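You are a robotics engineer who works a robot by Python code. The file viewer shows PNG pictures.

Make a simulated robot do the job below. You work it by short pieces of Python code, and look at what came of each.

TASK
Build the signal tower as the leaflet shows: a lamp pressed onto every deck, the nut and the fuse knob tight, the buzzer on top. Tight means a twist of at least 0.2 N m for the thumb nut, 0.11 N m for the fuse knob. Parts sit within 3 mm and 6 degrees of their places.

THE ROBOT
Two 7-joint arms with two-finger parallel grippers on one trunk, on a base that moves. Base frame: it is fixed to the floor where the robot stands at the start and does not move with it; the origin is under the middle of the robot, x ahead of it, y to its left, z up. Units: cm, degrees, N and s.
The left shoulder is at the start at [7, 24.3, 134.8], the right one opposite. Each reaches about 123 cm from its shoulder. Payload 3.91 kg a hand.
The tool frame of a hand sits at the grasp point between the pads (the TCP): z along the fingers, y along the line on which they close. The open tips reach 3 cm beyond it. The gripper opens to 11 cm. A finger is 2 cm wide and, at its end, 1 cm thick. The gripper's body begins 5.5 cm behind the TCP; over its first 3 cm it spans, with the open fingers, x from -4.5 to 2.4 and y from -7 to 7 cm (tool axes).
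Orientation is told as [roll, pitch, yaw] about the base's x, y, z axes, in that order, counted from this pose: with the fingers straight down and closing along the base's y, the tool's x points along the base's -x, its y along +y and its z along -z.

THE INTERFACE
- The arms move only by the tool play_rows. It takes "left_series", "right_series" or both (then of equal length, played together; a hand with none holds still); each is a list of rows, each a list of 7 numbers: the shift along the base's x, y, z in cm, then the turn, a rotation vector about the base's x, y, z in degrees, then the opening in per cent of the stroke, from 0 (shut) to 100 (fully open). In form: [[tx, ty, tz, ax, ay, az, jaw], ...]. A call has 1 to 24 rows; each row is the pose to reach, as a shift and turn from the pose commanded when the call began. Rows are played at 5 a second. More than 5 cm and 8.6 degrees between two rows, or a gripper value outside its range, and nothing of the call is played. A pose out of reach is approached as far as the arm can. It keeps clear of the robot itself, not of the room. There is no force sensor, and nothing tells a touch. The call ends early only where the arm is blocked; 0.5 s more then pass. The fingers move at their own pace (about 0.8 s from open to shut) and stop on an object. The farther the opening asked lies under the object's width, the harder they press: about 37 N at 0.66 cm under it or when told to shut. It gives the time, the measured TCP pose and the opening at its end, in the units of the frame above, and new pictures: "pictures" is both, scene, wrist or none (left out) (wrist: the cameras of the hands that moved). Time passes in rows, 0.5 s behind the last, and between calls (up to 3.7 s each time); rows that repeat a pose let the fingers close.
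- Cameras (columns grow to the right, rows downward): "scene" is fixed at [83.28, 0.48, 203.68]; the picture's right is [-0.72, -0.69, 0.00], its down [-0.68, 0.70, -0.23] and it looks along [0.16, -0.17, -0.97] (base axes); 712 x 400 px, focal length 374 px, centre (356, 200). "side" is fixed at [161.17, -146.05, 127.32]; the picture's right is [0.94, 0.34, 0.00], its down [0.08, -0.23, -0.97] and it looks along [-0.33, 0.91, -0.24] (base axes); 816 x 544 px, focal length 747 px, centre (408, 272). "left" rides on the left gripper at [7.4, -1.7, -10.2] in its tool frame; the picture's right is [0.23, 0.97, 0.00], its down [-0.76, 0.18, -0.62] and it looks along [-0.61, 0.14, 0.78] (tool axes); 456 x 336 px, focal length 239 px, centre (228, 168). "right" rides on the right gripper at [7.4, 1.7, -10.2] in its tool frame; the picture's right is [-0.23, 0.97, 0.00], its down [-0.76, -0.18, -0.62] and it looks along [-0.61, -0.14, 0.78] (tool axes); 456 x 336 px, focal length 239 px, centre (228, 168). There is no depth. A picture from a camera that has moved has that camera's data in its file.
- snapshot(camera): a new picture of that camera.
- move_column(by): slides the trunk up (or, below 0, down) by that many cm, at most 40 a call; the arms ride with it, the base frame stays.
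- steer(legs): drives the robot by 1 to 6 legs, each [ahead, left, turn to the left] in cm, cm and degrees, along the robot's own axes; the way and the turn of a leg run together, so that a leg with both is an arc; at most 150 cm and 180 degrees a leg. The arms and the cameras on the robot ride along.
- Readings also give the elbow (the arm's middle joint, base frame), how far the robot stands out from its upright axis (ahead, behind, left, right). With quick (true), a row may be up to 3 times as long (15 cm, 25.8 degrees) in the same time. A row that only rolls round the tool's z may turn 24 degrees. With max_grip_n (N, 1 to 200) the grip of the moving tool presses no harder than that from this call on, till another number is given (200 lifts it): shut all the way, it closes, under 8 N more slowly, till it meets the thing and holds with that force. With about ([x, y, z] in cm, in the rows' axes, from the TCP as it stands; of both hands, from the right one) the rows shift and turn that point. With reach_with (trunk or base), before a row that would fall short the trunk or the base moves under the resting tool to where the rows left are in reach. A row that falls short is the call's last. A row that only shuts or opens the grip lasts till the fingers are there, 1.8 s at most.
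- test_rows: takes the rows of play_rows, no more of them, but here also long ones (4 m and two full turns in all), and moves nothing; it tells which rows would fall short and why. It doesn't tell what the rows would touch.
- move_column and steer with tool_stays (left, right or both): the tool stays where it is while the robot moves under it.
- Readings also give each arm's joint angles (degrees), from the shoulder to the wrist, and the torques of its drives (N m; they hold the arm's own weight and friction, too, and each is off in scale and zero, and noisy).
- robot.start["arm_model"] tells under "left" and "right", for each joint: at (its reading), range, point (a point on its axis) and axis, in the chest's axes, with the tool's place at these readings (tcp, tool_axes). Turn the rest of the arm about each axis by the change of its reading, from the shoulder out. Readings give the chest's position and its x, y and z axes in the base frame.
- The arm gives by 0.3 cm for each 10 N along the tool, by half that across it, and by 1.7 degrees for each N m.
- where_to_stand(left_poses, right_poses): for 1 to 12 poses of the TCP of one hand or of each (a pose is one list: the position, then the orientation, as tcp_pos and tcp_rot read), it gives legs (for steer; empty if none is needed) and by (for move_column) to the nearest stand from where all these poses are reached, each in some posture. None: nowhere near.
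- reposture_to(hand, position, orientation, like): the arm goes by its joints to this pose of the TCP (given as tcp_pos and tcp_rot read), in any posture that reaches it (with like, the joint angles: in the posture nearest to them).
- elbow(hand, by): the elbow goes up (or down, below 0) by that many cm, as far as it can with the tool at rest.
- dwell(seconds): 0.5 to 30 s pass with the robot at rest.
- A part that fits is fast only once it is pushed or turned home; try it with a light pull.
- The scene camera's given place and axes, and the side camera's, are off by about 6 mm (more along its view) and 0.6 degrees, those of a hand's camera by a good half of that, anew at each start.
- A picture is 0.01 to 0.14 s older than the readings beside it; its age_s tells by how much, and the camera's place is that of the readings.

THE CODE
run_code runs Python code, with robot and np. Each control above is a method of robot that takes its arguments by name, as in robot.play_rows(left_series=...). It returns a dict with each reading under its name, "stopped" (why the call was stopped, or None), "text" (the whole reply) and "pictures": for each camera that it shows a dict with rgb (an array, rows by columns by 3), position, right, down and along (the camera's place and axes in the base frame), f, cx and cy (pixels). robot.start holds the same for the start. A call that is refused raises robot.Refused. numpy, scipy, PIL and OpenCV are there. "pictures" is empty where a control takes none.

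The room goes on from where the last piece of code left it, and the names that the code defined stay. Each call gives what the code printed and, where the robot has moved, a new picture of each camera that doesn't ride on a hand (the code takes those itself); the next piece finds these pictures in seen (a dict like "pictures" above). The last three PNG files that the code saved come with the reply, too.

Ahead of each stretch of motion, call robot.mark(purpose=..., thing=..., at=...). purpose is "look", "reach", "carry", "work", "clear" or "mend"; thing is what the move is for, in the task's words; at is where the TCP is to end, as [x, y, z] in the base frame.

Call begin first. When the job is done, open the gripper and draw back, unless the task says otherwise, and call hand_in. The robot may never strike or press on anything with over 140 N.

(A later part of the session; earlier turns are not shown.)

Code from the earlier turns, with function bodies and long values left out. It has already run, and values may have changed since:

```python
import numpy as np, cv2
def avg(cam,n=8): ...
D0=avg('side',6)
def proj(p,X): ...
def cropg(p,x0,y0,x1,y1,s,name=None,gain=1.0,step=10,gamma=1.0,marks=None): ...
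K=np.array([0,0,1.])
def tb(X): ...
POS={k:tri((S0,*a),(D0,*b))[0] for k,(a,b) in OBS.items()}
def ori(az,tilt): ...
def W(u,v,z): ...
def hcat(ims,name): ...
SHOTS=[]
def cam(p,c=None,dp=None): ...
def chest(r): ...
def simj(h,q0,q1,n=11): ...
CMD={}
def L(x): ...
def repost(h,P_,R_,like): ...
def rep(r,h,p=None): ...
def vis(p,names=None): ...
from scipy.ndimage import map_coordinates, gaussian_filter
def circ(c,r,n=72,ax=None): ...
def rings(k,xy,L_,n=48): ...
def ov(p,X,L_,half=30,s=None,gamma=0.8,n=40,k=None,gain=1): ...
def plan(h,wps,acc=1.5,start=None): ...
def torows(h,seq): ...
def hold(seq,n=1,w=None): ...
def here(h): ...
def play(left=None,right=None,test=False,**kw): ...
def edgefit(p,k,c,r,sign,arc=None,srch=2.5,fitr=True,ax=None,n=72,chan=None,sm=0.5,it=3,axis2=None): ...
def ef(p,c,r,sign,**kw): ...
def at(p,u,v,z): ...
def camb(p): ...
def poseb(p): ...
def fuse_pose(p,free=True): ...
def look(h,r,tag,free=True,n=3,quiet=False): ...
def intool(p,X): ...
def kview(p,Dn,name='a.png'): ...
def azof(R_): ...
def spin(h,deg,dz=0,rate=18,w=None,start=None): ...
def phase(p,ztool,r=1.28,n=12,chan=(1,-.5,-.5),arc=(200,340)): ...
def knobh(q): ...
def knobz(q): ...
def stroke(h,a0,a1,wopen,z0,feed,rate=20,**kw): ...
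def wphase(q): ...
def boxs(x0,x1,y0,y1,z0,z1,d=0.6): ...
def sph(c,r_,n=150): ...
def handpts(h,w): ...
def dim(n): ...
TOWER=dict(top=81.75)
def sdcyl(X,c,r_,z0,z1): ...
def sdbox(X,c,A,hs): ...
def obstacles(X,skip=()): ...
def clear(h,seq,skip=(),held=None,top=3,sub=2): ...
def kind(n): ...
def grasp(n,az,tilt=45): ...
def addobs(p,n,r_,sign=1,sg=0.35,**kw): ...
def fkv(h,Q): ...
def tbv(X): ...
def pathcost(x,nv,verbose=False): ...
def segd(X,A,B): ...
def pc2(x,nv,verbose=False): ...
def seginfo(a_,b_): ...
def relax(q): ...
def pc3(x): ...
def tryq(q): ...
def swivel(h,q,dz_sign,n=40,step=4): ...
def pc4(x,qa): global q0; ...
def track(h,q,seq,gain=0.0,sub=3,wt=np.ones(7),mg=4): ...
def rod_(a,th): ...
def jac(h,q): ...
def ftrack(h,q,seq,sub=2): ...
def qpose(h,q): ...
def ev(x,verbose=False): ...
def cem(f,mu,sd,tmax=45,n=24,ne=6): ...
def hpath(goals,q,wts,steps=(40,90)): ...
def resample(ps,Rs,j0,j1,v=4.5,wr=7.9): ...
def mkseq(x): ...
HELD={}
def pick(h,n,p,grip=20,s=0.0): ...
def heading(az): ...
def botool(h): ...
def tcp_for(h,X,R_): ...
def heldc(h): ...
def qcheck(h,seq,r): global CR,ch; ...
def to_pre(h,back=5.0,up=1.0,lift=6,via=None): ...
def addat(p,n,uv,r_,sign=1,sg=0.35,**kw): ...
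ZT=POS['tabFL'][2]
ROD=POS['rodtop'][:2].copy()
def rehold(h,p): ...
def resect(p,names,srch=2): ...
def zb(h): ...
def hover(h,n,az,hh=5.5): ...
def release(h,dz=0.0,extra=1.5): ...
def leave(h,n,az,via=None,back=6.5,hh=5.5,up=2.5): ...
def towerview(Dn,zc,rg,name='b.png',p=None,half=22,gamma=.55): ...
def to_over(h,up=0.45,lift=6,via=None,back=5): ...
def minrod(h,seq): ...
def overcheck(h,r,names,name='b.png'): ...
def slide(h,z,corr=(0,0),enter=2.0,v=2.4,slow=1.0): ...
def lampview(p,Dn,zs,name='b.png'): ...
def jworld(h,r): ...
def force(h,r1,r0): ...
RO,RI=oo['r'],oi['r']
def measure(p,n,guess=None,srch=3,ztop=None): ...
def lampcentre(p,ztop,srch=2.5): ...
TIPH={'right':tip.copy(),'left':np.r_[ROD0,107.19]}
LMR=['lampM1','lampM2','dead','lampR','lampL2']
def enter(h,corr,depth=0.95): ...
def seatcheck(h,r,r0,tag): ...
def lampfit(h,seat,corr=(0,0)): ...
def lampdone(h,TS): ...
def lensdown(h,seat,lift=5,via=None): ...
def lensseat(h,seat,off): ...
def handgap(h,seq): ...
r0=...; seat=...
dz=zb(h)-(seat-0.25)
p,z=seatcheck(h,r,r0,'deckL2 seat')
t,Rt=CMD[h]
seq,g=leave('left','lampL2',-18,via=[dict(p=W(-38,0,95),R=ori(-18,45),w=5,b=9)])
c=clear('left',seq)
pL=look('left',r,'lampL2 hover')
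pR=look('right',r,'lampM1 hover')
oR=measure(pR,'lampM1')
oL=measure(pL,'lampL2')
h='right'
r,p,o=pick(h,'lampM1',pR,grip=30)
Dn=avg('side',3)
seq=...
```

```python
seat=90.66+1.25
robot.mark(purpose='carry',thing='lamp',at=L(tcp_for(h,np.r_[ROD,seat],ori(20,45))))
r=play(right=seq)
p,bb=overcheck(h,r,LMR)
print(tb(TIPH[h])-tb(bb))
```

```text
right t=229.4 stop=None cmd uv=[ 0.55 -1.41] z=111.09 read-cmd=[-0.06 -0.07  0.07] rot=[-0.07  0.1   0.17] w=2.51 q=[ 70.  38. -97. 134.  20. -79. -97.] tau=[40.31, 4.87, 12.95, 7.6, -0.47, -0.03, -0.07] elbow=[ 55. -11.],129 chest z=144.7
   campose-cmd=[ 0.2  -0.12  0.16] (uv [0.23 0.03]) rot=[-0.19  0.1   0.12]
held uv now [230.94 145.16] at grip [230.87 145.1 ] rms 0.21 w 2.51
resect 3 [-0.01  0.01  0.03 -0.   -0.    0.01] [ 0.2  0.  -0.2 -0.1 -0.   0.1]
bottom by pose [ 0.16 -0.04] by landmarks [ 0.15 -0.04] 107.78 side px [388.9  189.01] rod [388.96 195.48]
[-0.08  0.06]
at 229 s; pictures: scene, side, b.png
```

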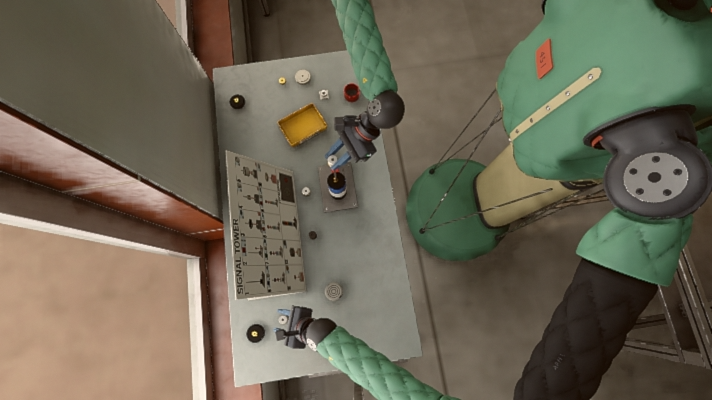

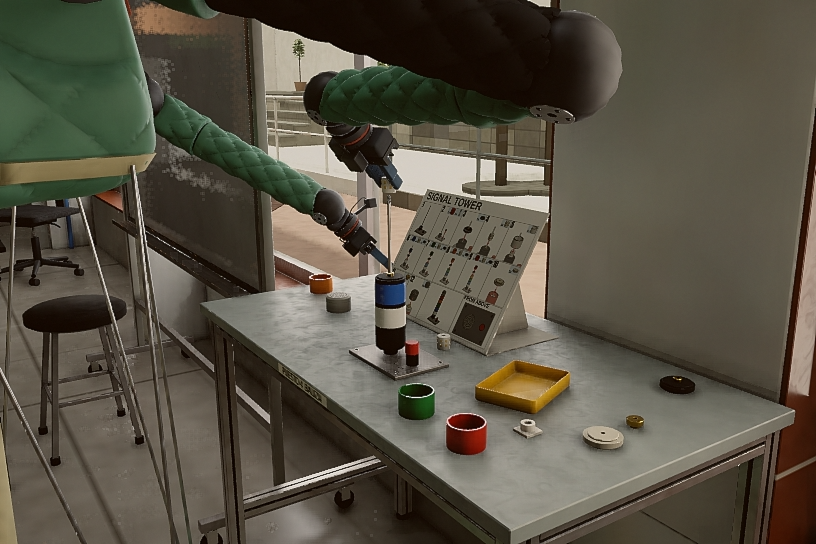

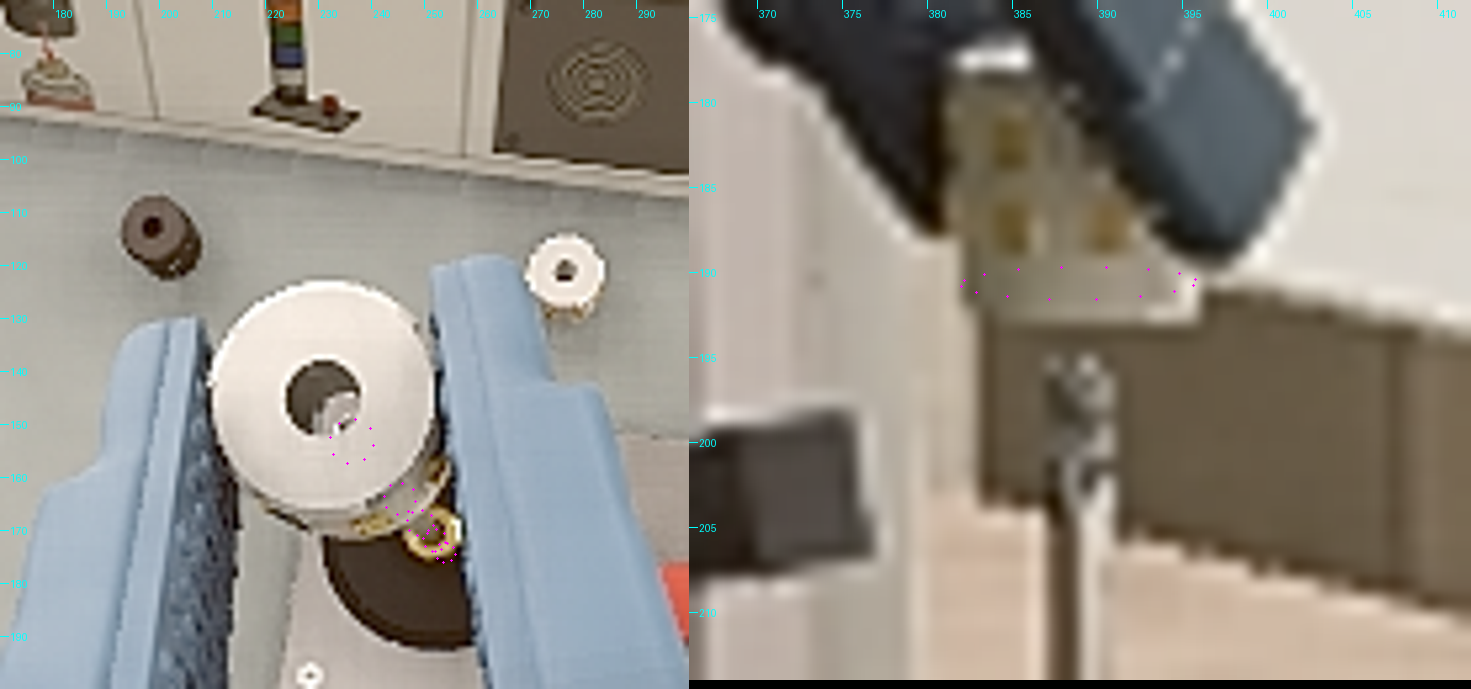

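```python
r,p,TS=lampfit(h,seat,(-0.08,0.06))
```

```text
right t=233.1 stop=None cmd uv=[ 0.43 -1.26] z=94.43 read-cmd=[ 0.05 -0.16  0.95] rot=[ 0.24 -0.22  0.06] w=2.51 q=[  60.   36. -104.  123.    5.  -70.  -94.] tau=[24.67, 8.73, 0.87, 1.24, 2.67, 0.44, 0.02] elbow=[ 54. -15.],121 chest z=144.98
   campose-cmd=[ 0.06 -0.17  1.02] (uv [ 0.16 -0.1 ]) rot=[ 0.21 -0.23  0.14]
right t=234.1 stop=None cmd uv=[ 0.47 -1.35] z=95.97 read-cmd=[ 0.17 -0.    0.12] rot=[-0.05  0.16  0.14] w=2.51 q=[  60.   37. -103.  124.    6.  -71.  -94.] tau=[38.61, 7.05, 11.78, 10.51, -0.5, 0.01, -0.02] elbow=[ 54. -15.],122 chest z=144.8
   campose-cmd=[0.13 0.05 0.13] (uv [0.08 0.12]) rot=[-0.12  0.08  0.26]
lamp bottom pressed 92.00 pulled 92.67 press force [ 4.17 -3.66 29.02]
at 234 s; pictures: scene, side, b.png
```

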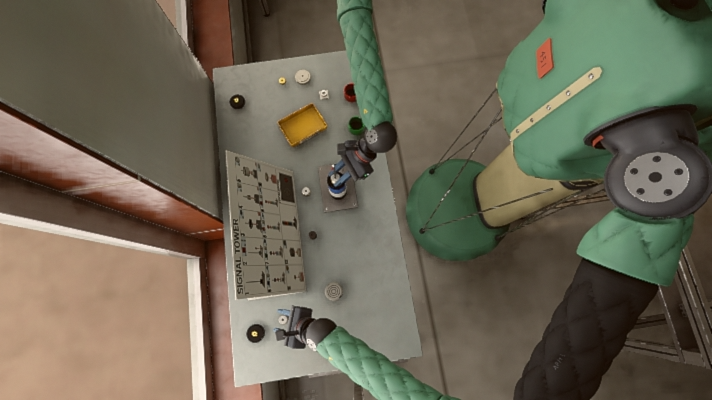

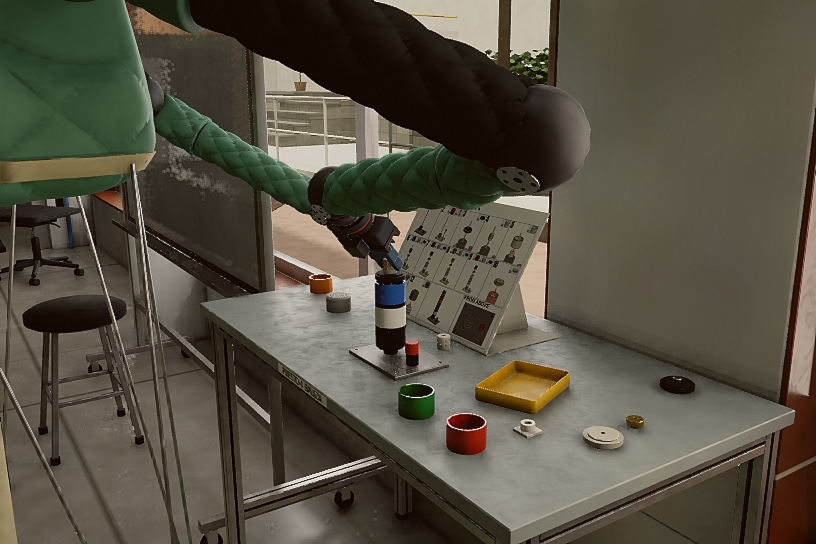

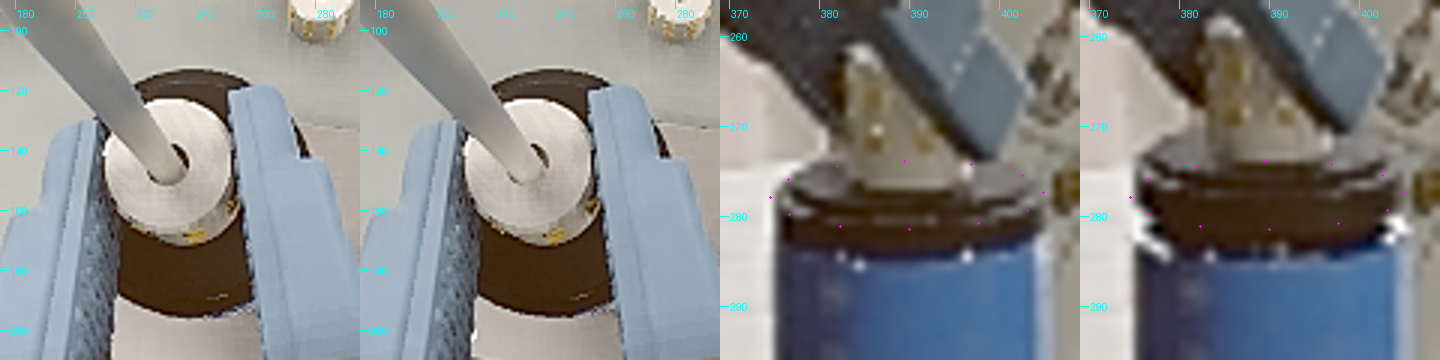

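```python
r=lampdone(h,TS-K*0.05)
TOWER['top']=90.66+0.95
for az in (10,20,30):
    seq,g=leave(h,'green',az,back=5.5,via=[dict(p=W(13,-10,95),w=6,b=5)])
    print(az,clear(h,seq),qcheck(h,seq,r),clear(h,[(g,ori(az,45),7.4/.11)],skip=('green','table')))
seq,g=leave(h,'green',20,back=5.5,via=[dict(p=W(13,-10,95),w=6,b=5)])
c=clear(h,seq);assert c[0][1][0]>0.3
robot.mark(purpose='reach',thing='green lens',at=L(g))
r=play(right=seq)
pR=look(h,r,'green hover');o=measure(pR,'green');print(tb(o['c']),tb(POS['green']),o['rms'],o['n'])
Dn=avg('side',3)
hcat([ov(pR,o['c'],[(RO,o['c'][2])],80,n=36,s=4,gamma=.7),cropg(Dn,360,250,420,370,5.33,gamma=.6,step=20)],'a.png')
```

```text
10 [('tower', (0.87, 0)), ('rod', (1.76, 0)), ('green', (2.63, 10))] 11 rows end q [  48.   60. -109.  125.  -16.  -59.  -80.] margin [111.  60.  38.  12. 148.  42.  79.] |J6|min 59 dq 5 elbow [ 69. -32. 124.] [('red', (5.13, 0)), ('tray', (8.56, 0)), ('plate', (8.81, 0))]
20 [('tower', (0.87, 0)), ('rod', (1.76, 0)), ('green', (2.62, 10))] 11 rows end q [  50.   62. -111.  124.  -18.  -50.  -86.] margin [111.  60.  36.  12. 146.  42.  79.] |J6|min 50 dq 5 elbow [ 70. -32. 126.] [('red', (4.63, 0)), ('tray', (7.87, 0)), ('plate', (9.14, 0))]
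30 [('tower', (0.87, 0)), ('rod', (1.76, 0)), ('green', (2.62, 10))] 11 rows end q [  52.   63. -112.  123.  -18.  -40.  -91.] margin [111.  60.  34.  12. 146.  42.  78.] |J6|min 40 dq 8 elbow [ 71. -33. 128.] [('red', (3.66, 0)), ('tray', (7.08, 0)), ('plate', (9.65, 0))]
right t=239.2 stop=None cmd uv=[ 24.52 -11.19] z=85.03 read-cmd=[0.02 0.11 0.09] rot=[-0.14 -0.11 -0.04] w=7.72 q=[  50.   62. -111.  125.  -18.  -51.  -86.] tau=[24.08, 20.69, 8.37, 12.37, -0.02, -0.05, -0.24] elbow=[ 71. -32.],125 chest z=144.63
   campose-cmd=[ 0.12  0.09 -0.04] (uv [0.04 0.14]) rot=[-0.18 -0.08  0.09]
[24.07 -9.7 ] [24.14 -9.78] 0.07821658113910837 67
at 239 s; pictures: scene, side, a.png
```

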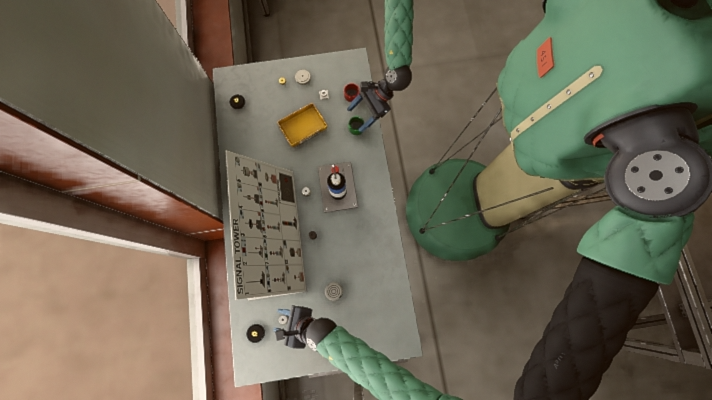

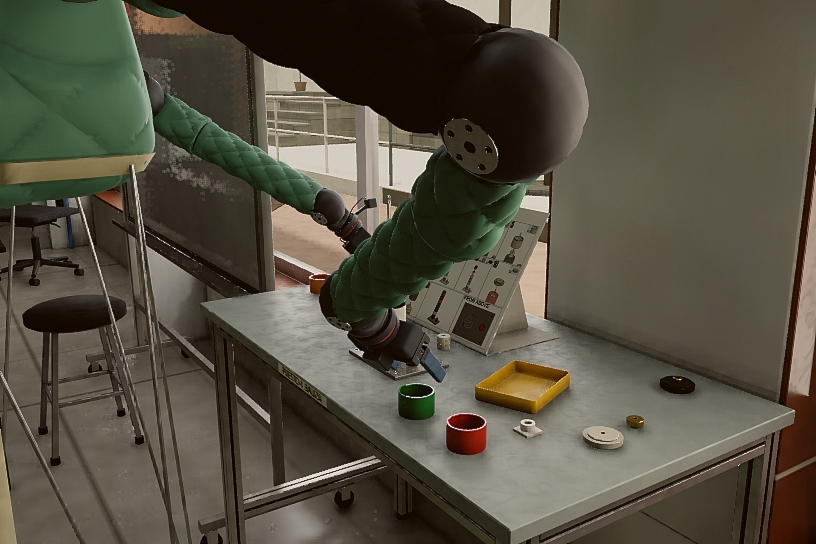

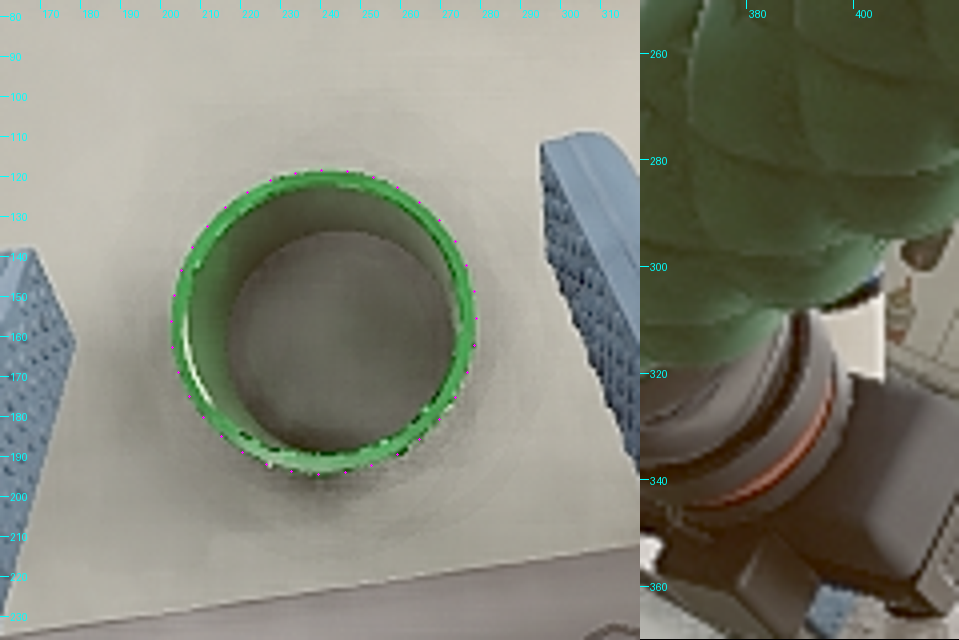

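```python
r,p,o=pick(h,'green',pR,grip=20)
assert o['rms']<0.4 and 5.3<r['right_width']<6
seatL=91.60
r,p,off=lensdown(h,seatL)
print(off)
```

```text
seen green [24.07 -9.7 ] map [24.14 -9.78] r 2.90 rms 0.08
[('red', (4.73, 4)), ('tray', (7.86, 4)), ('plate', (9.04, 4))]
right t=241.8 stop=None cmd uv=[ 24.51 -11.13] z=79.53 read-cmd=[0.01 0.04 0.03] rot=[-0.4   0.05 -0.07] w=5.7 q=[  47.   58. -111.  119.  -22.  -49.  -82.] tau=[25.42, 20.98, 7.41, 11.16, -0.02, 0.02, -0.04] elbow=[ 69. -31.],123 chest z=144.6
   campose-cmd=[0.08 0.1  0.08] (uv [0.   0.13]) rot=[-0.36  0.02  0.1 ]
in tool [1.1  0.01 0.87] rel corner (fwd,left,up) [-0.   -0.01  2.99] uv [228.67 142.48] rms 0.09
[('table', (3.9, 0)), ('red', (6.92, 0)), ('tray', (7.5, 0))] rod 1.81 16 rows end q [ 72.  38. -98. 133.  21. -78. -96.] margin [ 98.  61.  36.   5. 142.  34.  75.] |J6|min 48 dq 4 elbow [ 55. -12. 130.]
right t=246.3 stop=None cmd uv=[ 0.52 -1.38] z=111.75 read-cmd=[-0.   -0.02  0.05] rot=[-0.1   0.03 -0.  ] w=5.69 q=[ 71.  38. -98. 134.  21. -80. -96.] tau=[39.59, 6.29, 14.43, 8.42, -0.24, 0.15, -0.05] elbow=[ 55. -11.],130 chest z=144.65
   campose-cmd=[ 0.18 -0.03  0.1 ] (uv [0.16 0.08]) rot=[-0.14  0.05  0.11]
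held uv now [228.57 142.27] at grip [228.67 142.48] rms 0.19 w 5.69
right t=248.4 stop=None cmd uv=[ 0.52 -1.38] z=95.77 read-cmd=[ 0.01 -0.06 -0.04] rot=[-0.1   0.03 -0.  ] w=5.69 q=[  61.   36. -105.  124.    6.  -71.  -93.] tau=[39.03, 6.67, 11.56, 11.12, -0.33, 0.09, -0.14] elbow=[ 54. -14.],122 chest z=144.79
   campose-cmd=[ 0.06 -0.09  0.06] (uv [ 0.1  -0.03]) rot=[-0.12 -0.02  0.04]
held uv now [228.44 142.25] at grip [228.67 142.48] rms 0.12 w 5.69
lens bottom [ 0.12 -0.03] 92.18 lamp centre [0.06 0.01] r 1.29 rms 0.68
[-0.07  0.03]
at 248 s; pictures: scene, side, a.png
```

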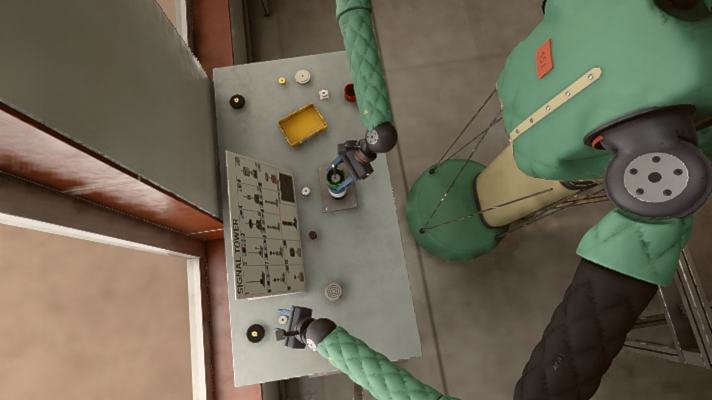

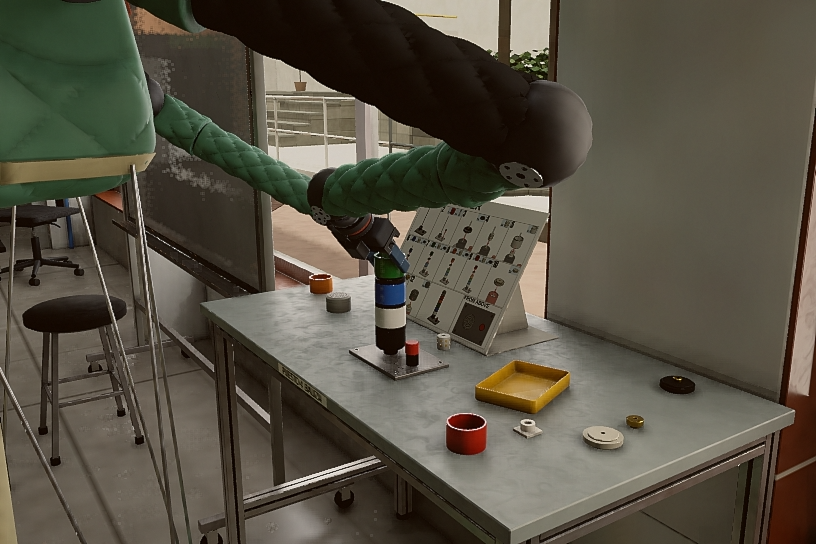

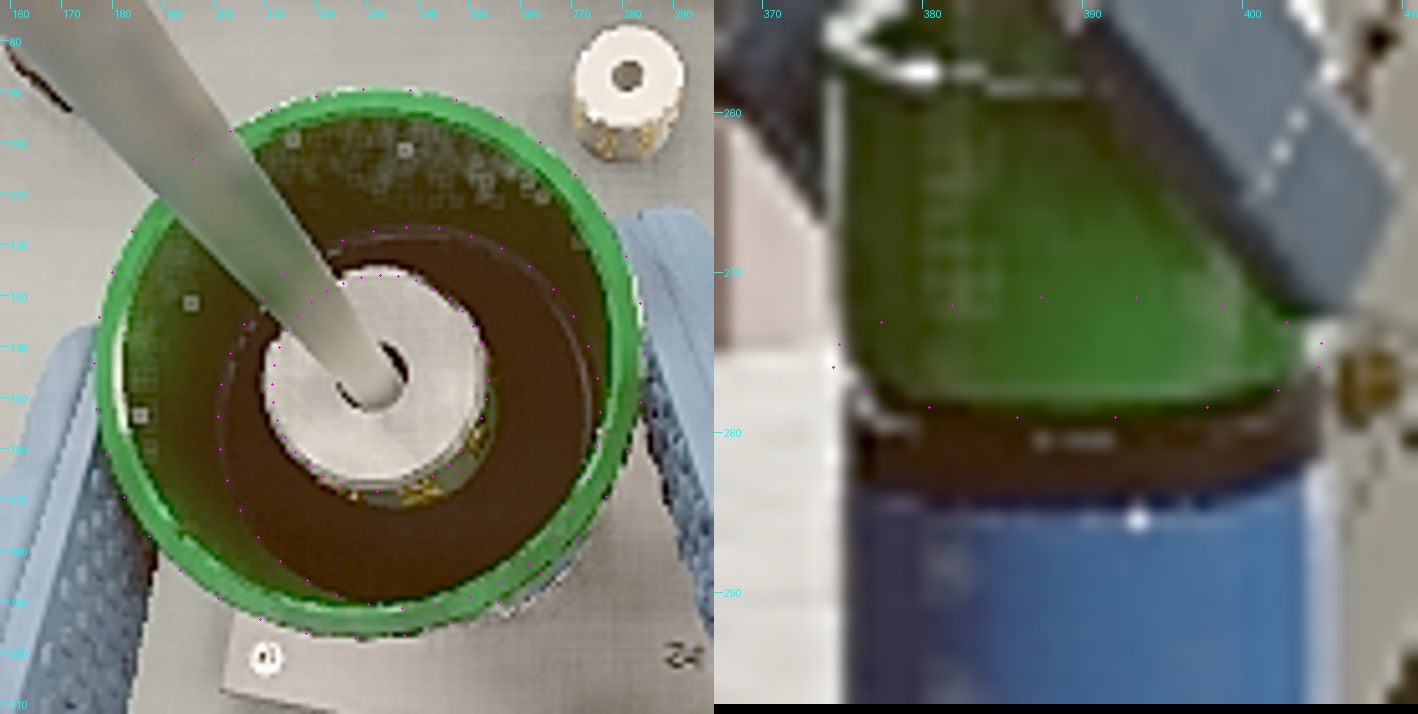

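```python
ims=[cropg(SHOTS[i],185,100,285,205,3.6,gamma=.55,step=20) for i in (57,58,75,76)]
hcat(ims,'a.png')
for i in (57,58,75,76):
    p_=SHOTS[i];t,Rt=p_['pose'];zt=(t+Rt@np.array([0.48,0,1.55]))[2]
    ol=edgefit(p_,cam(p_),t+Rt@np.array([0.48,0,1.55]),1.26,-1,arc=[(50,105),(200,270)],srch=2.5,n=120,fitr=False)
    # deck outline, far side + near side
    od=edgefit(p_,cam(p_),np.r_[ol['c'][:2],zt-2.66-.33],2.85,1,arc=[(70,115),(235,290)],srch=4,n=180)
    print(i,p_['tag'],'lamp top z %.2f'%zt,tb(ol['c']),'deck r %.3f'%od['r'],tb(od['c']),'rms %.2f'%od['rms'],od['n'])
for i,zl in ((62,87.05+.31+2.66),(80,91.6+.31+2.66)):
    p_=SHOTS[i];ol=edgefit(p_,cam(p_),np.r_[ROD,zl],1.26,-1,arc=[(10,95),(170,255)],srch=2.5,n=120)
    print(i,tb(ol['c']),ol['r'],ol['rms'],ol['n'])
hcat([cropg(SHOTS[i],175,85,290,200,6,gamma=.6,step=20) for i in (62,80)],'b.png')
```

```text
57 lamp press lamp top z 90.00 [ 0.09 -0.  ] deck r 2.894 [ 0.08 -0.05] rms 0.18 49
58 lamp pull lamp top z 90.53 [0.08 0.05] deck r 2.889 [ 0.1  -0.04] rms 0.19 49
75 lamp press lamp top z 94.66 [0.12 0.03] deck r 2.899 [ 0.16 -0.  ] rms 0.28 50
76 lamp pull lamp top z 95.33 [0.1  0.14] deck r 2.891 [0.13 0.08] rms 0.21 50
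62 [0.16 0.02] 1.290305654023316 0.6552042059981378 56
80 [0.05 0.01] 1.2864836293564899 0.7263705965239453 58
at 248 s; pictures: a.png, b.png
```

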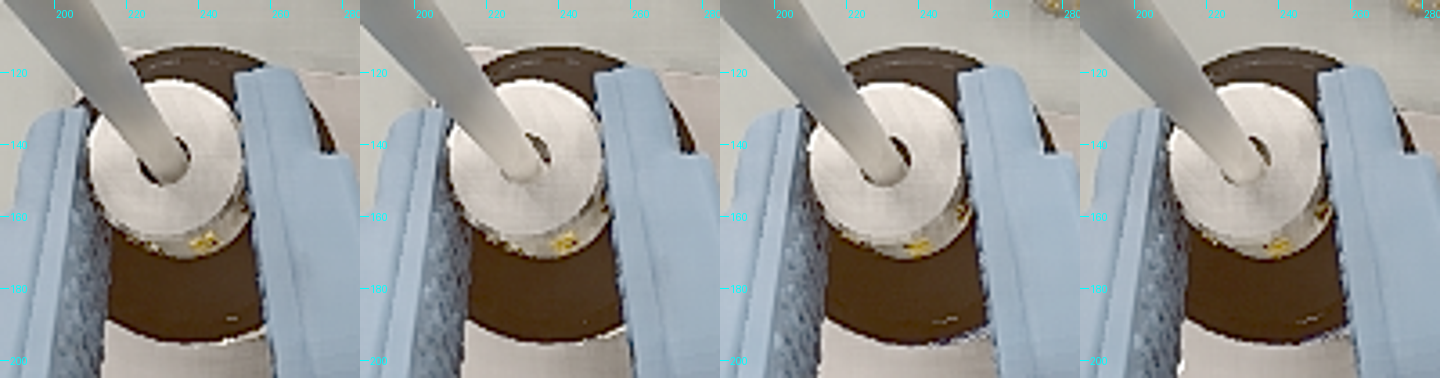

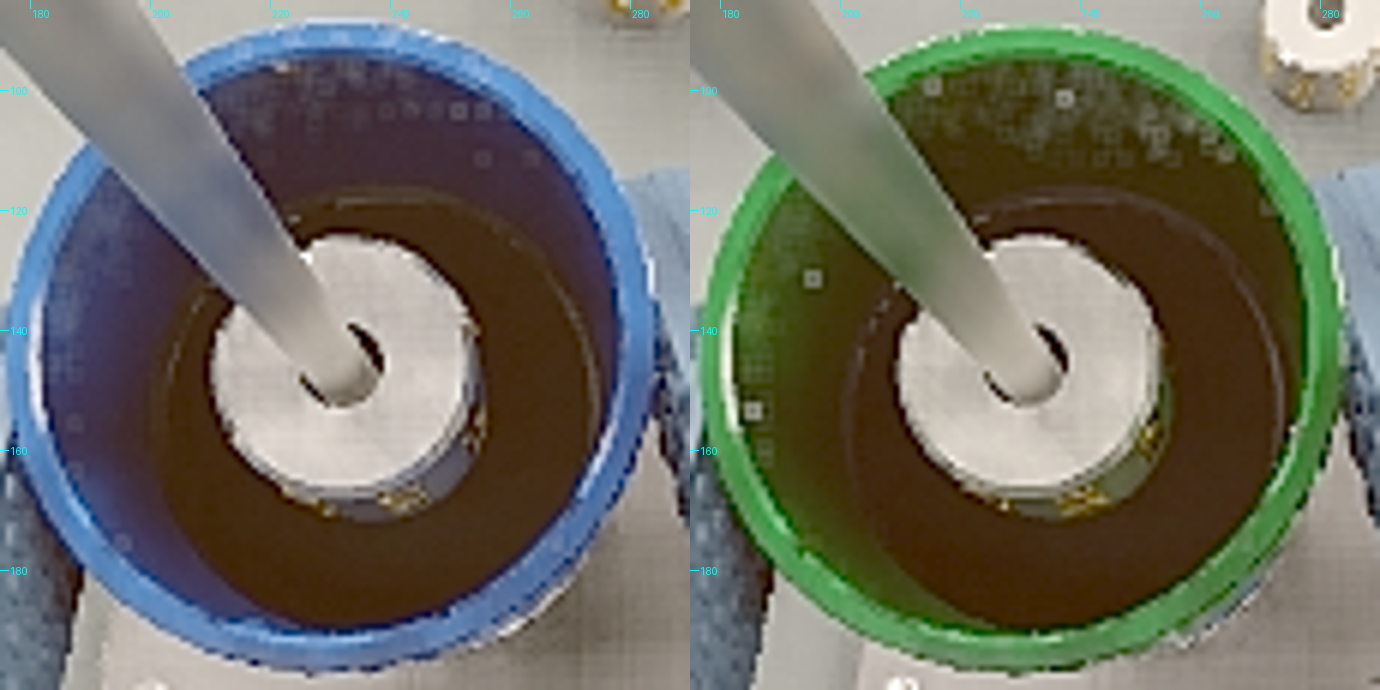

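```python
r,ok=lensseat(h,seatL,off)
if ok:
    for az in (-20,-10,0,10,20):
        seq,g=leave(h,'deckR2',az,via=[dict(p=W(24,4,97),R=ori((20+az)/2,45),b=9)])
        print(az,clear(h,seq),qcheck(h,seq,r),clear(h,[(g,ori(az,45),7.4/.11)],skip=('deckR2','table')))
```

```text
right t=249.4 stop=None cmd uv=[ 0.46 -1.35] z=94.87 read-cmd=[-0.01  0.    0.46] rot=[-0.12 -0.04 -0.07] w=5.69 q=[  61.   36. -105.  123.    5.  -71.  -92.] tau=[32.05, 7.75, 7.51, 9.0, 0.69, 0.12, -0.03] elbow=[ 54. -14.],122 chest z=144.68
   campose-cmd=[-0.01 -0.11  0.51] (uv [ 0.06 -0.09]) rot=[-0.06 -0.09  0.03]
part bottom 91.73 shift px [ 0.03 -0.04] force [0.1  1.15 9.33]
seated
-20 [('tower', (0.92, 0)), ('rod', (2.62, 0)), ('deckR2', (3.89, 17))] 18 rows end q [ 62.  43. -98.  75.  20. -46. -87.] margin [106.  60.  41.  14. 143.  42.  79.] |J6|min 46 dq 7 elbow [ 58. -17. 125.] [('wall', (5.67, 0)), ('tray', (7.66, 0)), ('nut', (9.04, 0))]
-10 [('tower', (0.92, 0)), ('rod', (2.62, 0)), ('deckR2', (3.89, 17))] 18 rows end q [  63.   44. -101.   75.   20.  -37.  -92.] margin [105.  60.  41.  14. 143.  42.  79.] |J6|min 37 dq 7 elbow [ 59. -17. 126.] [('wall', (6.4, 0)), ('tray', (8.57, 0)), ('nut', (8.69, 0))]
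0 [('tower', (0.92, 0)), ('rod', (2.62, 0)), ('deckR2', (3.88, 17))] 18 rows end q [  65.   46. -105.   74.   21.  -28.  -98.] margin [102.  60.  41.  14. 141.  42.  73.] |J6|min 28 dq 7 elbow [ 60. -17. 127.] [('wall', (7.19, 0)), ('nut', (7.94, 0)), ('tray', (8.83, 0))]
10 [('tower', (0.92, 0)), ('rod', (2.63, 0)), ('deckR2', (3.88, 17))] 18 rows end q [  68.   46. -110.   73.   24.  -18. -105.] margin [ 99.  60.  36.  14. 138.  42.  66.] |J6|min 18 dq 7 elbow [ 60. -17. 129.] [('wall', (6.4, 0)), ('nut', (7.78, 0)), ('tray', (9.4, 0))]
20 [('tower', (0.92, 0)), ('rod', (2.63, 0)), ('deckR2', (3.88, 17))] 18 rows end q [  73.   45. -118.   71.   29.   -7. -112.] margin [ 94.  60.  27.  14. 134.  42.  60.] |J6|min 7 dq 7 elbow [ 60. -15. 131.] [('wall', (5.67, 0)), ('nut', (7.94, 0)), ('tray', (10.19, 0))]
at 250 s; pictures: scene, side
```

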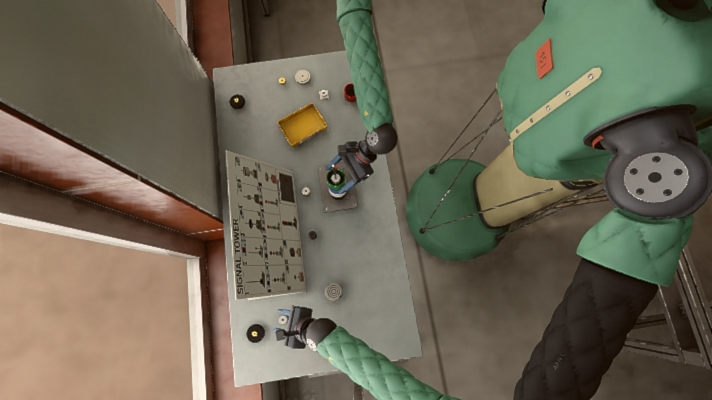

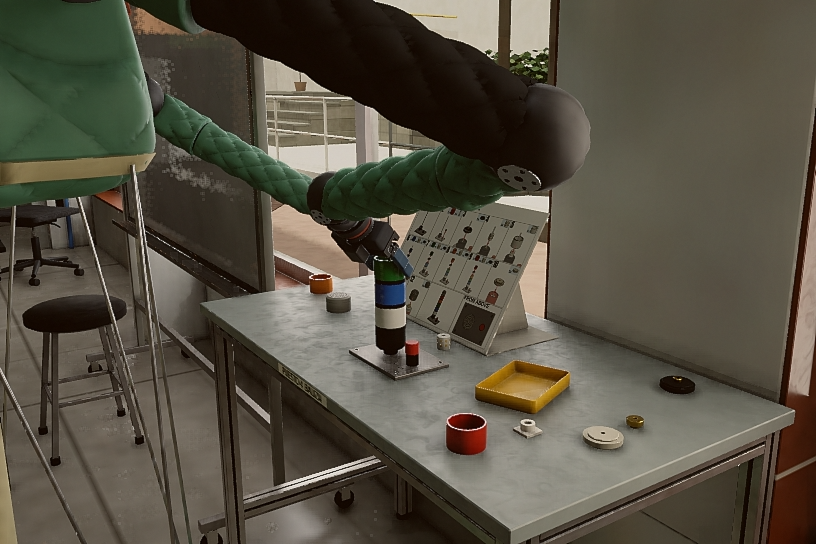

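```python
seq,g=leave(h,'deckR2',0,via=[dict(p=W(24,4,97),R=ori(10,45),b=9)])
robot.mark(purpose='reach',thing='deck',at=L(g))
r=play(right=seq)
pR=look(h,r,'deckR2 hover');o=measure(pR,'deckR2');print(tb(o['c']),tb(POS['deckR2']),o['rms'],o['n'])
Dn=avg('side',3)
hcat([ov(pR,o['c'],[(.35,o['c'][2]),(2.85,ZT+.9)],60,n=36,s=5.3,gamma=.7),cropg(Dn,360,245,420,365,5.3,gamma=.6,step=20)],'a.png')
```

```text
right t=255.1 stop=None cmd uv=[40.48 31.4 ] z=84.48 read-cmd=[ 0.07 -0.01 -0.02] rot=[ 0.2  -0.07 -0.03] w=7.63 q=[  65.   47. -103.   77.   19.  -30.  -97.] tau=[46.93, 14.17, 14.28, 2.59, 0.24, 0.35, -0.06] elbow=[ 62. -18.],128 chest z=144.62
   campose-cmd=[ 0.18 -0.05 -0.03] (uv [0.17 0.07]) rot=[ 0.12 -0.03  0.05]
[40.6  32.87] [40.58 32.89] 0.10608416256901074 72
at 255 s; pictures: scene, side, a.png
```

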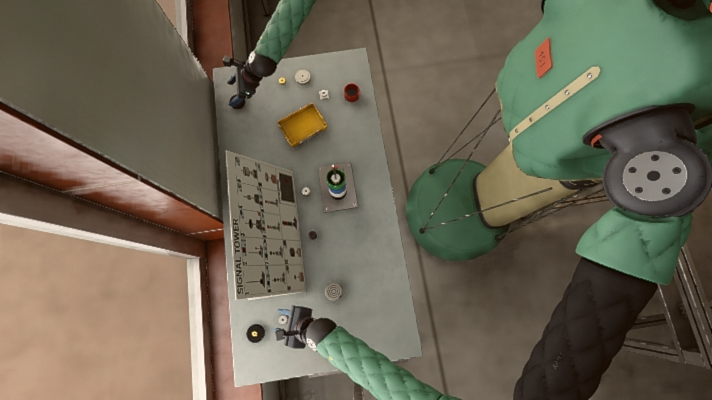

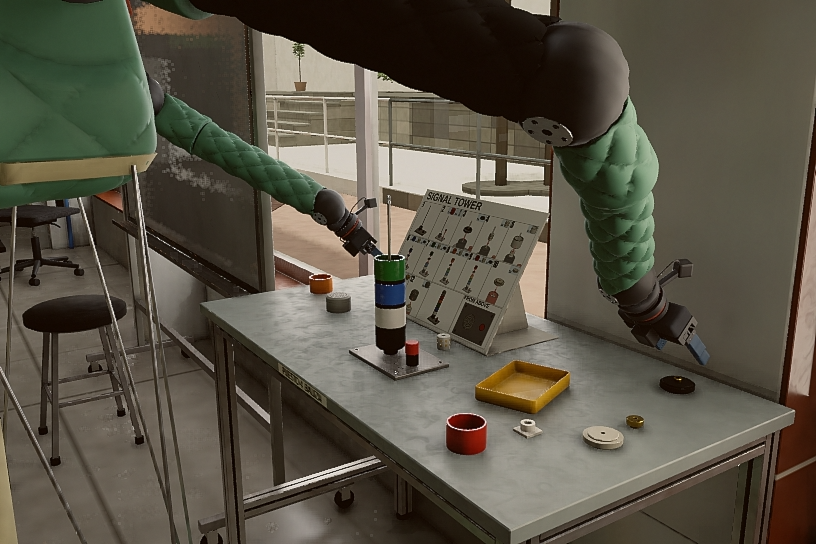

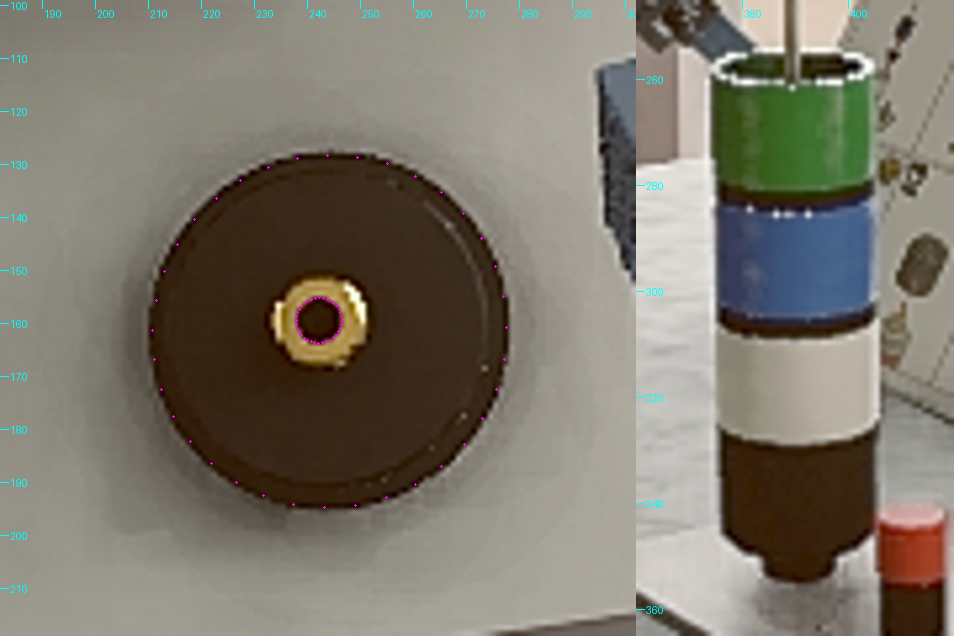

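```python
Dn=avg('side',8)
k=cam(D0);cp=np.array(D0['position']);d=(cp-np.r_[ROD,0])[:2];d/=np.linalg.norm(d);a0=np.arctan2(d[1],d[0])
def prof(Dn,angs,zs):
    out=[]
    for a in angs:
        X=np.c_[np.tile(ROD+2.88*np.array([np.cos(a0+np.radians(a)),np.sin(a0+np.radians(a))]),(len(zs),1)),zs];uv=proj(k,X)
        out.append([map_coordinates(Dn['rgb'][...,c].astype(float),[uv[:,1]-.5,uv[:,0]-.5],order=3) for c in range(3)])
    return np.mean(out,0).T
import matplotlib
```

```text
Traceback (most recent call last):
  File "code106", line 10, in <module>
    import matplotlib
ModuleNotFoundError: No module named 'matplotlib'
at 255 s; pictures: none, as the robot has not moved
```

```python
def bands(Dn,zcs,angs=np.arange(-40,41,8)):
    for zc in zcs:
        zs=np.arange(zc-1.3,zc+1.31,.02);P=prof(Dn,angs,zs);g=P.max(1)
        i0=np.argmin(gaussian_filter(g,5));lo=np.median(g[:15]);hi=np.median(g[-15:]);m=g[i0]
        a=zs[:i0][np.where(g[:i0]>(lo+m)/2)[0][-1]];b=zs[i0:][np.where(g[i0:]>(hi+m)/2)[0][0]]
        print('band %.2f..%.2f  thick %.2f  levels %.0f %.0f %.0f'%(a,b,b-a,lo,m,hi))
bands(Dn,(86.6,91.1))
hcat([cropg(Dn,370,250,410,320,12,gamma=.6,step=10)],'a.png')
```

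```text
band 86.30..87.06  thick 0.76  levels 130 15 76
band 90.96..91.68  thick 0.72  levels 76 15 58
at 255 s; pictures: a.png
```

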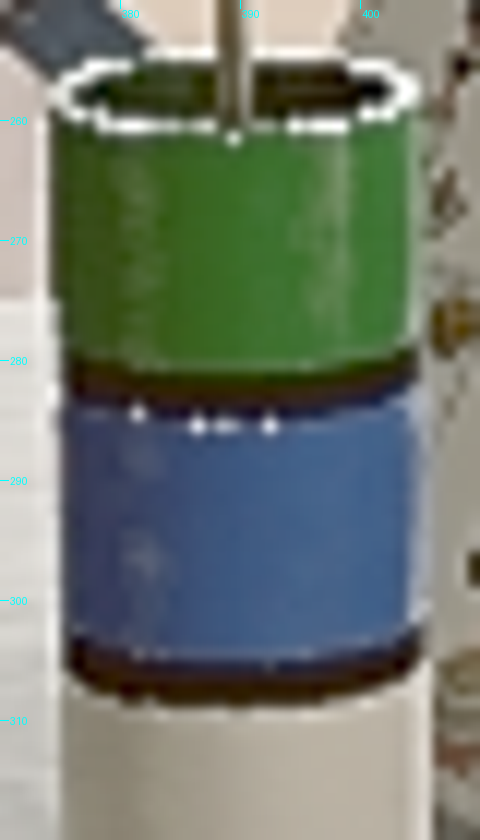

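```python
r,p,o=pick(h,'deckR2',pR,grip=20)
assert o['rms']<0.4 and 5.2<r['right_width']<5.8
seq=to_over(h,up=0.5,lift=5,via=[dict(p=W(21,9,100),R=ori(12,45),b=9)])
c=clear(h,seq,held=heldc(h),skip=('rod','table'));print(c,'rod',minrod(h,seq),qcheck(h,seq,r))
assert c[0][1][0]>2.5
seat=95.27
robot.mark(purpose='carry',thing='deck',at=L(tcp_for(h,np.r_[ROD,seat],ori(20,45))))
r=play(right=seq)
p,bb=overcheck(h,r,LMR)
print(tb(TIPH[h])-tb(bb))
```

```text
seen deckR2 [40.6  32.87] map [40.58 32.89] r 0.35 rms 0.11
[('wall', (7.27, 0)), ('nut', (7.88, 4)), ('tray', (8.69, 4))]
right t=257.7 stop=None cmd uv=[40.49 31.39] z=78.98 read-cmd=[-0.07  0.08  0.12] rot=[ 0. -0. -0.] w=5.65 q=[  61.   44. -102.   71.   15.  -27.  -95.] tau=[45.47, 14.42, 11.37, 2.83, 0.11, 0.14, -0.14] elbow=[ 60. -18.],124 chest z=144.62
   campose-cmd=[0.12 0.17 0.01] (uv [-0.01  0.21]) rot=[-0.13 -0.03  0.14]
in tool [ 0.19 -0.01  1.85] rel corner (fwd,left,up) [0.03 0.01 1.65] uv [231.87 146.31] rms 0.13
[('wall', (5.71, 0)), ('nut', (8.14, 0)), ('tray', (8.92, 0))] rod 1.31 21 rows end q [  73.   38. -101.  133.   20.  -77.  -95.] margin [ 97.  61.  43.   6. 143.  36.  73.] |J6|min 25 dq 7 elbow [ 55. -11. 131.]
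right t=262.9 stop=None cmd uv=[ 0.55 -1.41] z=110.71 read-cmd=[0.04 0.08 0.13] rot=[-0.21 -0.01 -0.17] w=5.65 q=[  73.   38. -101.  134.   20.  -79.  -94.] tau=[40.64, 5.01, 13.07, 8.46, -0.29, 0.23, -0.22] elbow=[ 55. -11.],131 chest z=144.92
   campose-cmd=[ 0.02 -0.15  0.14] (uv [ 0.11 -0.11]) rot=[-0.19 -0.05 -0.22]
held uv now [231.97 146.31] at grip [231.87 146.31] rms 0.15 w 5.65
resect 2 [ 0.02 -0.02 -0.04 -0.01 -0.01 -0.  ] [-0.   0.   0.1  0. ]
bottom by pose [ 0.14 -0.02] by landmarks [ 0.17 -0.02] 107.68 side px [389.08 189.57] rod [388.96 195.48]
[-0.11  0.04]
at 263 s; pictures: scene, side, b.png
```

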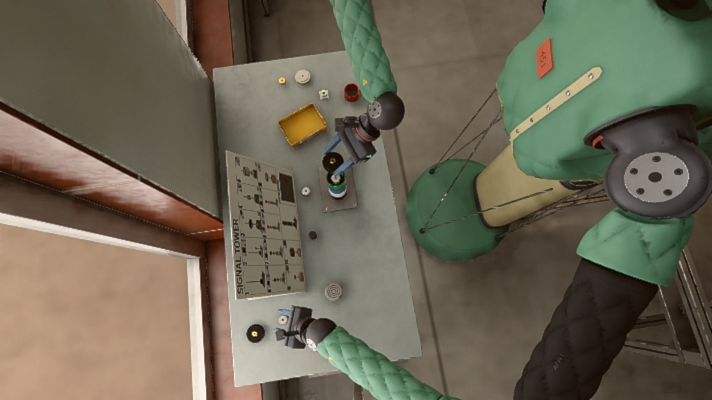

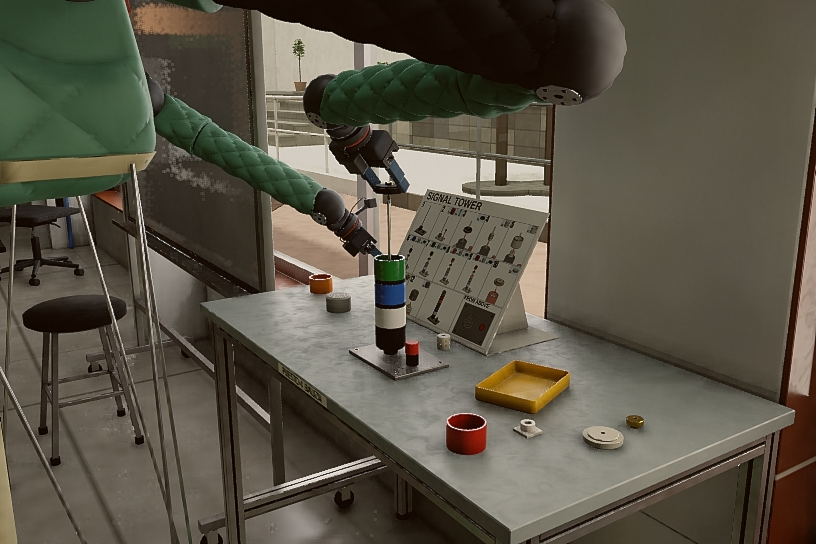

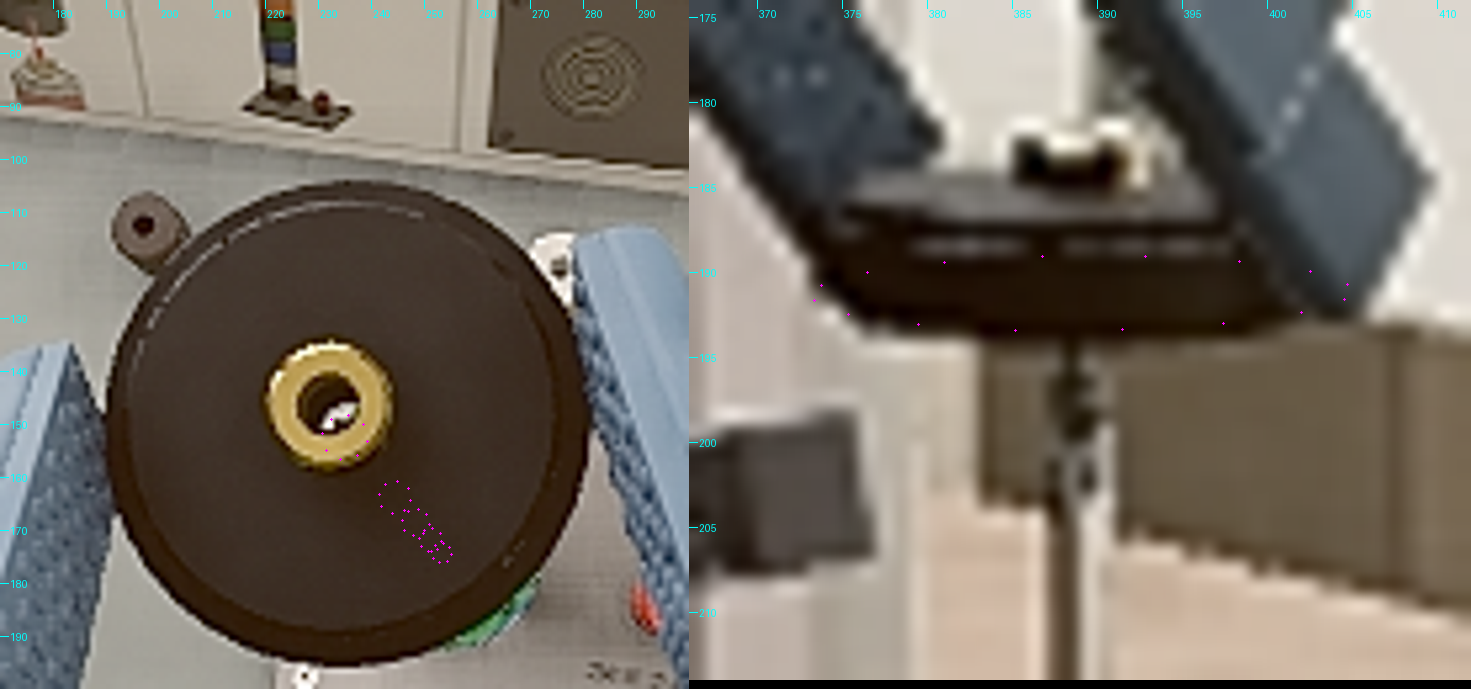

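```python
def deckdown(h,seat,corr):
    r,p,ok=enter(h,corr)
    if not ok: return r,None
    t=CMD[h][0];dz=zb(h)-(seat+0.5)
    r=play(**{h:plan(h,[dict(p=t-K*(dz-1.5),v=2.3),dict(p=t-K*dz,v=0.9)],acc=1.0)})
    if r['stopped']: return r,None
    r0=r;p,z=seatcheck(h,r,r0,HELD[h]['n']+' low')
    if abs(z-seat-0.5)>0.25: return r,None
    t=CMD[h][0];dz=zb(h)-(seat-0.27)
    r=play(**{h:plan(h,[dict(p=t-K*dz,v=.3)])})
    p,z=seatcheck(h,r,r0,HELD[h]['n']+' seat');Dn=avg('side',3)
    hcat([cropg(p,170,80,300,210,5,gamma=.6,step=10),ov(Dn,np.r_[ROD,seat+.5],[(2.85,z+.25)],22,s=15,gamma=.6,n=16)],'a.png')
    return r,z
r,z=deckdown(h,seat,(-0.10,0.04))
```

```text
right t=264.0 stop=None cmd uv=[ 0.45 -1.37] z=109.76 read-cmd=[ 0.05 -0.14  0.  ] rot=[-0.21 -0.01 -0.17] w=5.65 q=[  72.   37. -101.  133.   19.  -78.  -94.] tau=[39.37, 5.63, 13.11, 9.39, -0.5, -0.12, 0.08] elbow=[ 55. -11.],130 chest z=144.92
   campose-cmd=[ 0.18 -0.09  0.04] (uv [0.2  0.04]) rot=[-0.28 -0.01 -0.27]
held uv now [231.94 146.25] at grip [231.87 146.31] rms 0.12 w 5.65
held back by -0.03 force [-1.85  1.54 -1.06] ok
right t=266.1 stop=None cmd uv=[ 0.45 -1.37] z=98.80 read-cmd=[-0.05  0.02 -0.05] rot=[-0.21 -0.01 -0.17] w=5.65 q=[  64.   36. -105.  126.    8.  -73.  -92.] tau=[39.71, 7.08, 12.72, 12.28, -0.36, 0.12, -0.14] elbow=[ 54. -13.],124 chest z=144.92
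   campose-cmd=[ 0.19 -0.03  0.06] (uv [0.17 0.09]) rot=[-0.29 -0.04 -0.18]
part bottom 95.72 shift px [-0.08  0.12] force [0. 0. 0.]
right t=267.0 stop=None cmd uv=[ 0.45 -1.37] z=98.03 read-cmd=[0.01 0.08 0.28] rot=[ 0.17 -0.13 -0.27] w=5.69 q=[  64.   36. -106.  126.    8.  -73.  -92.] tau=[35.58, 7.49, 7.99, 9.07, 0.38, 0.35, 0.11] elbow=[ 54. -13.],124 chest z=144.94
   campose-cmd=[0.05 0.02 0.28] (uv [0.03 0.05]) rot=[ 0.12 -0.18 -0.3 ]
part bottom 95.23 shift px [-0.02  0.06] force [ 1.8  -2.   10.02]
at 267 s; pictures: scene, side, a.png
```

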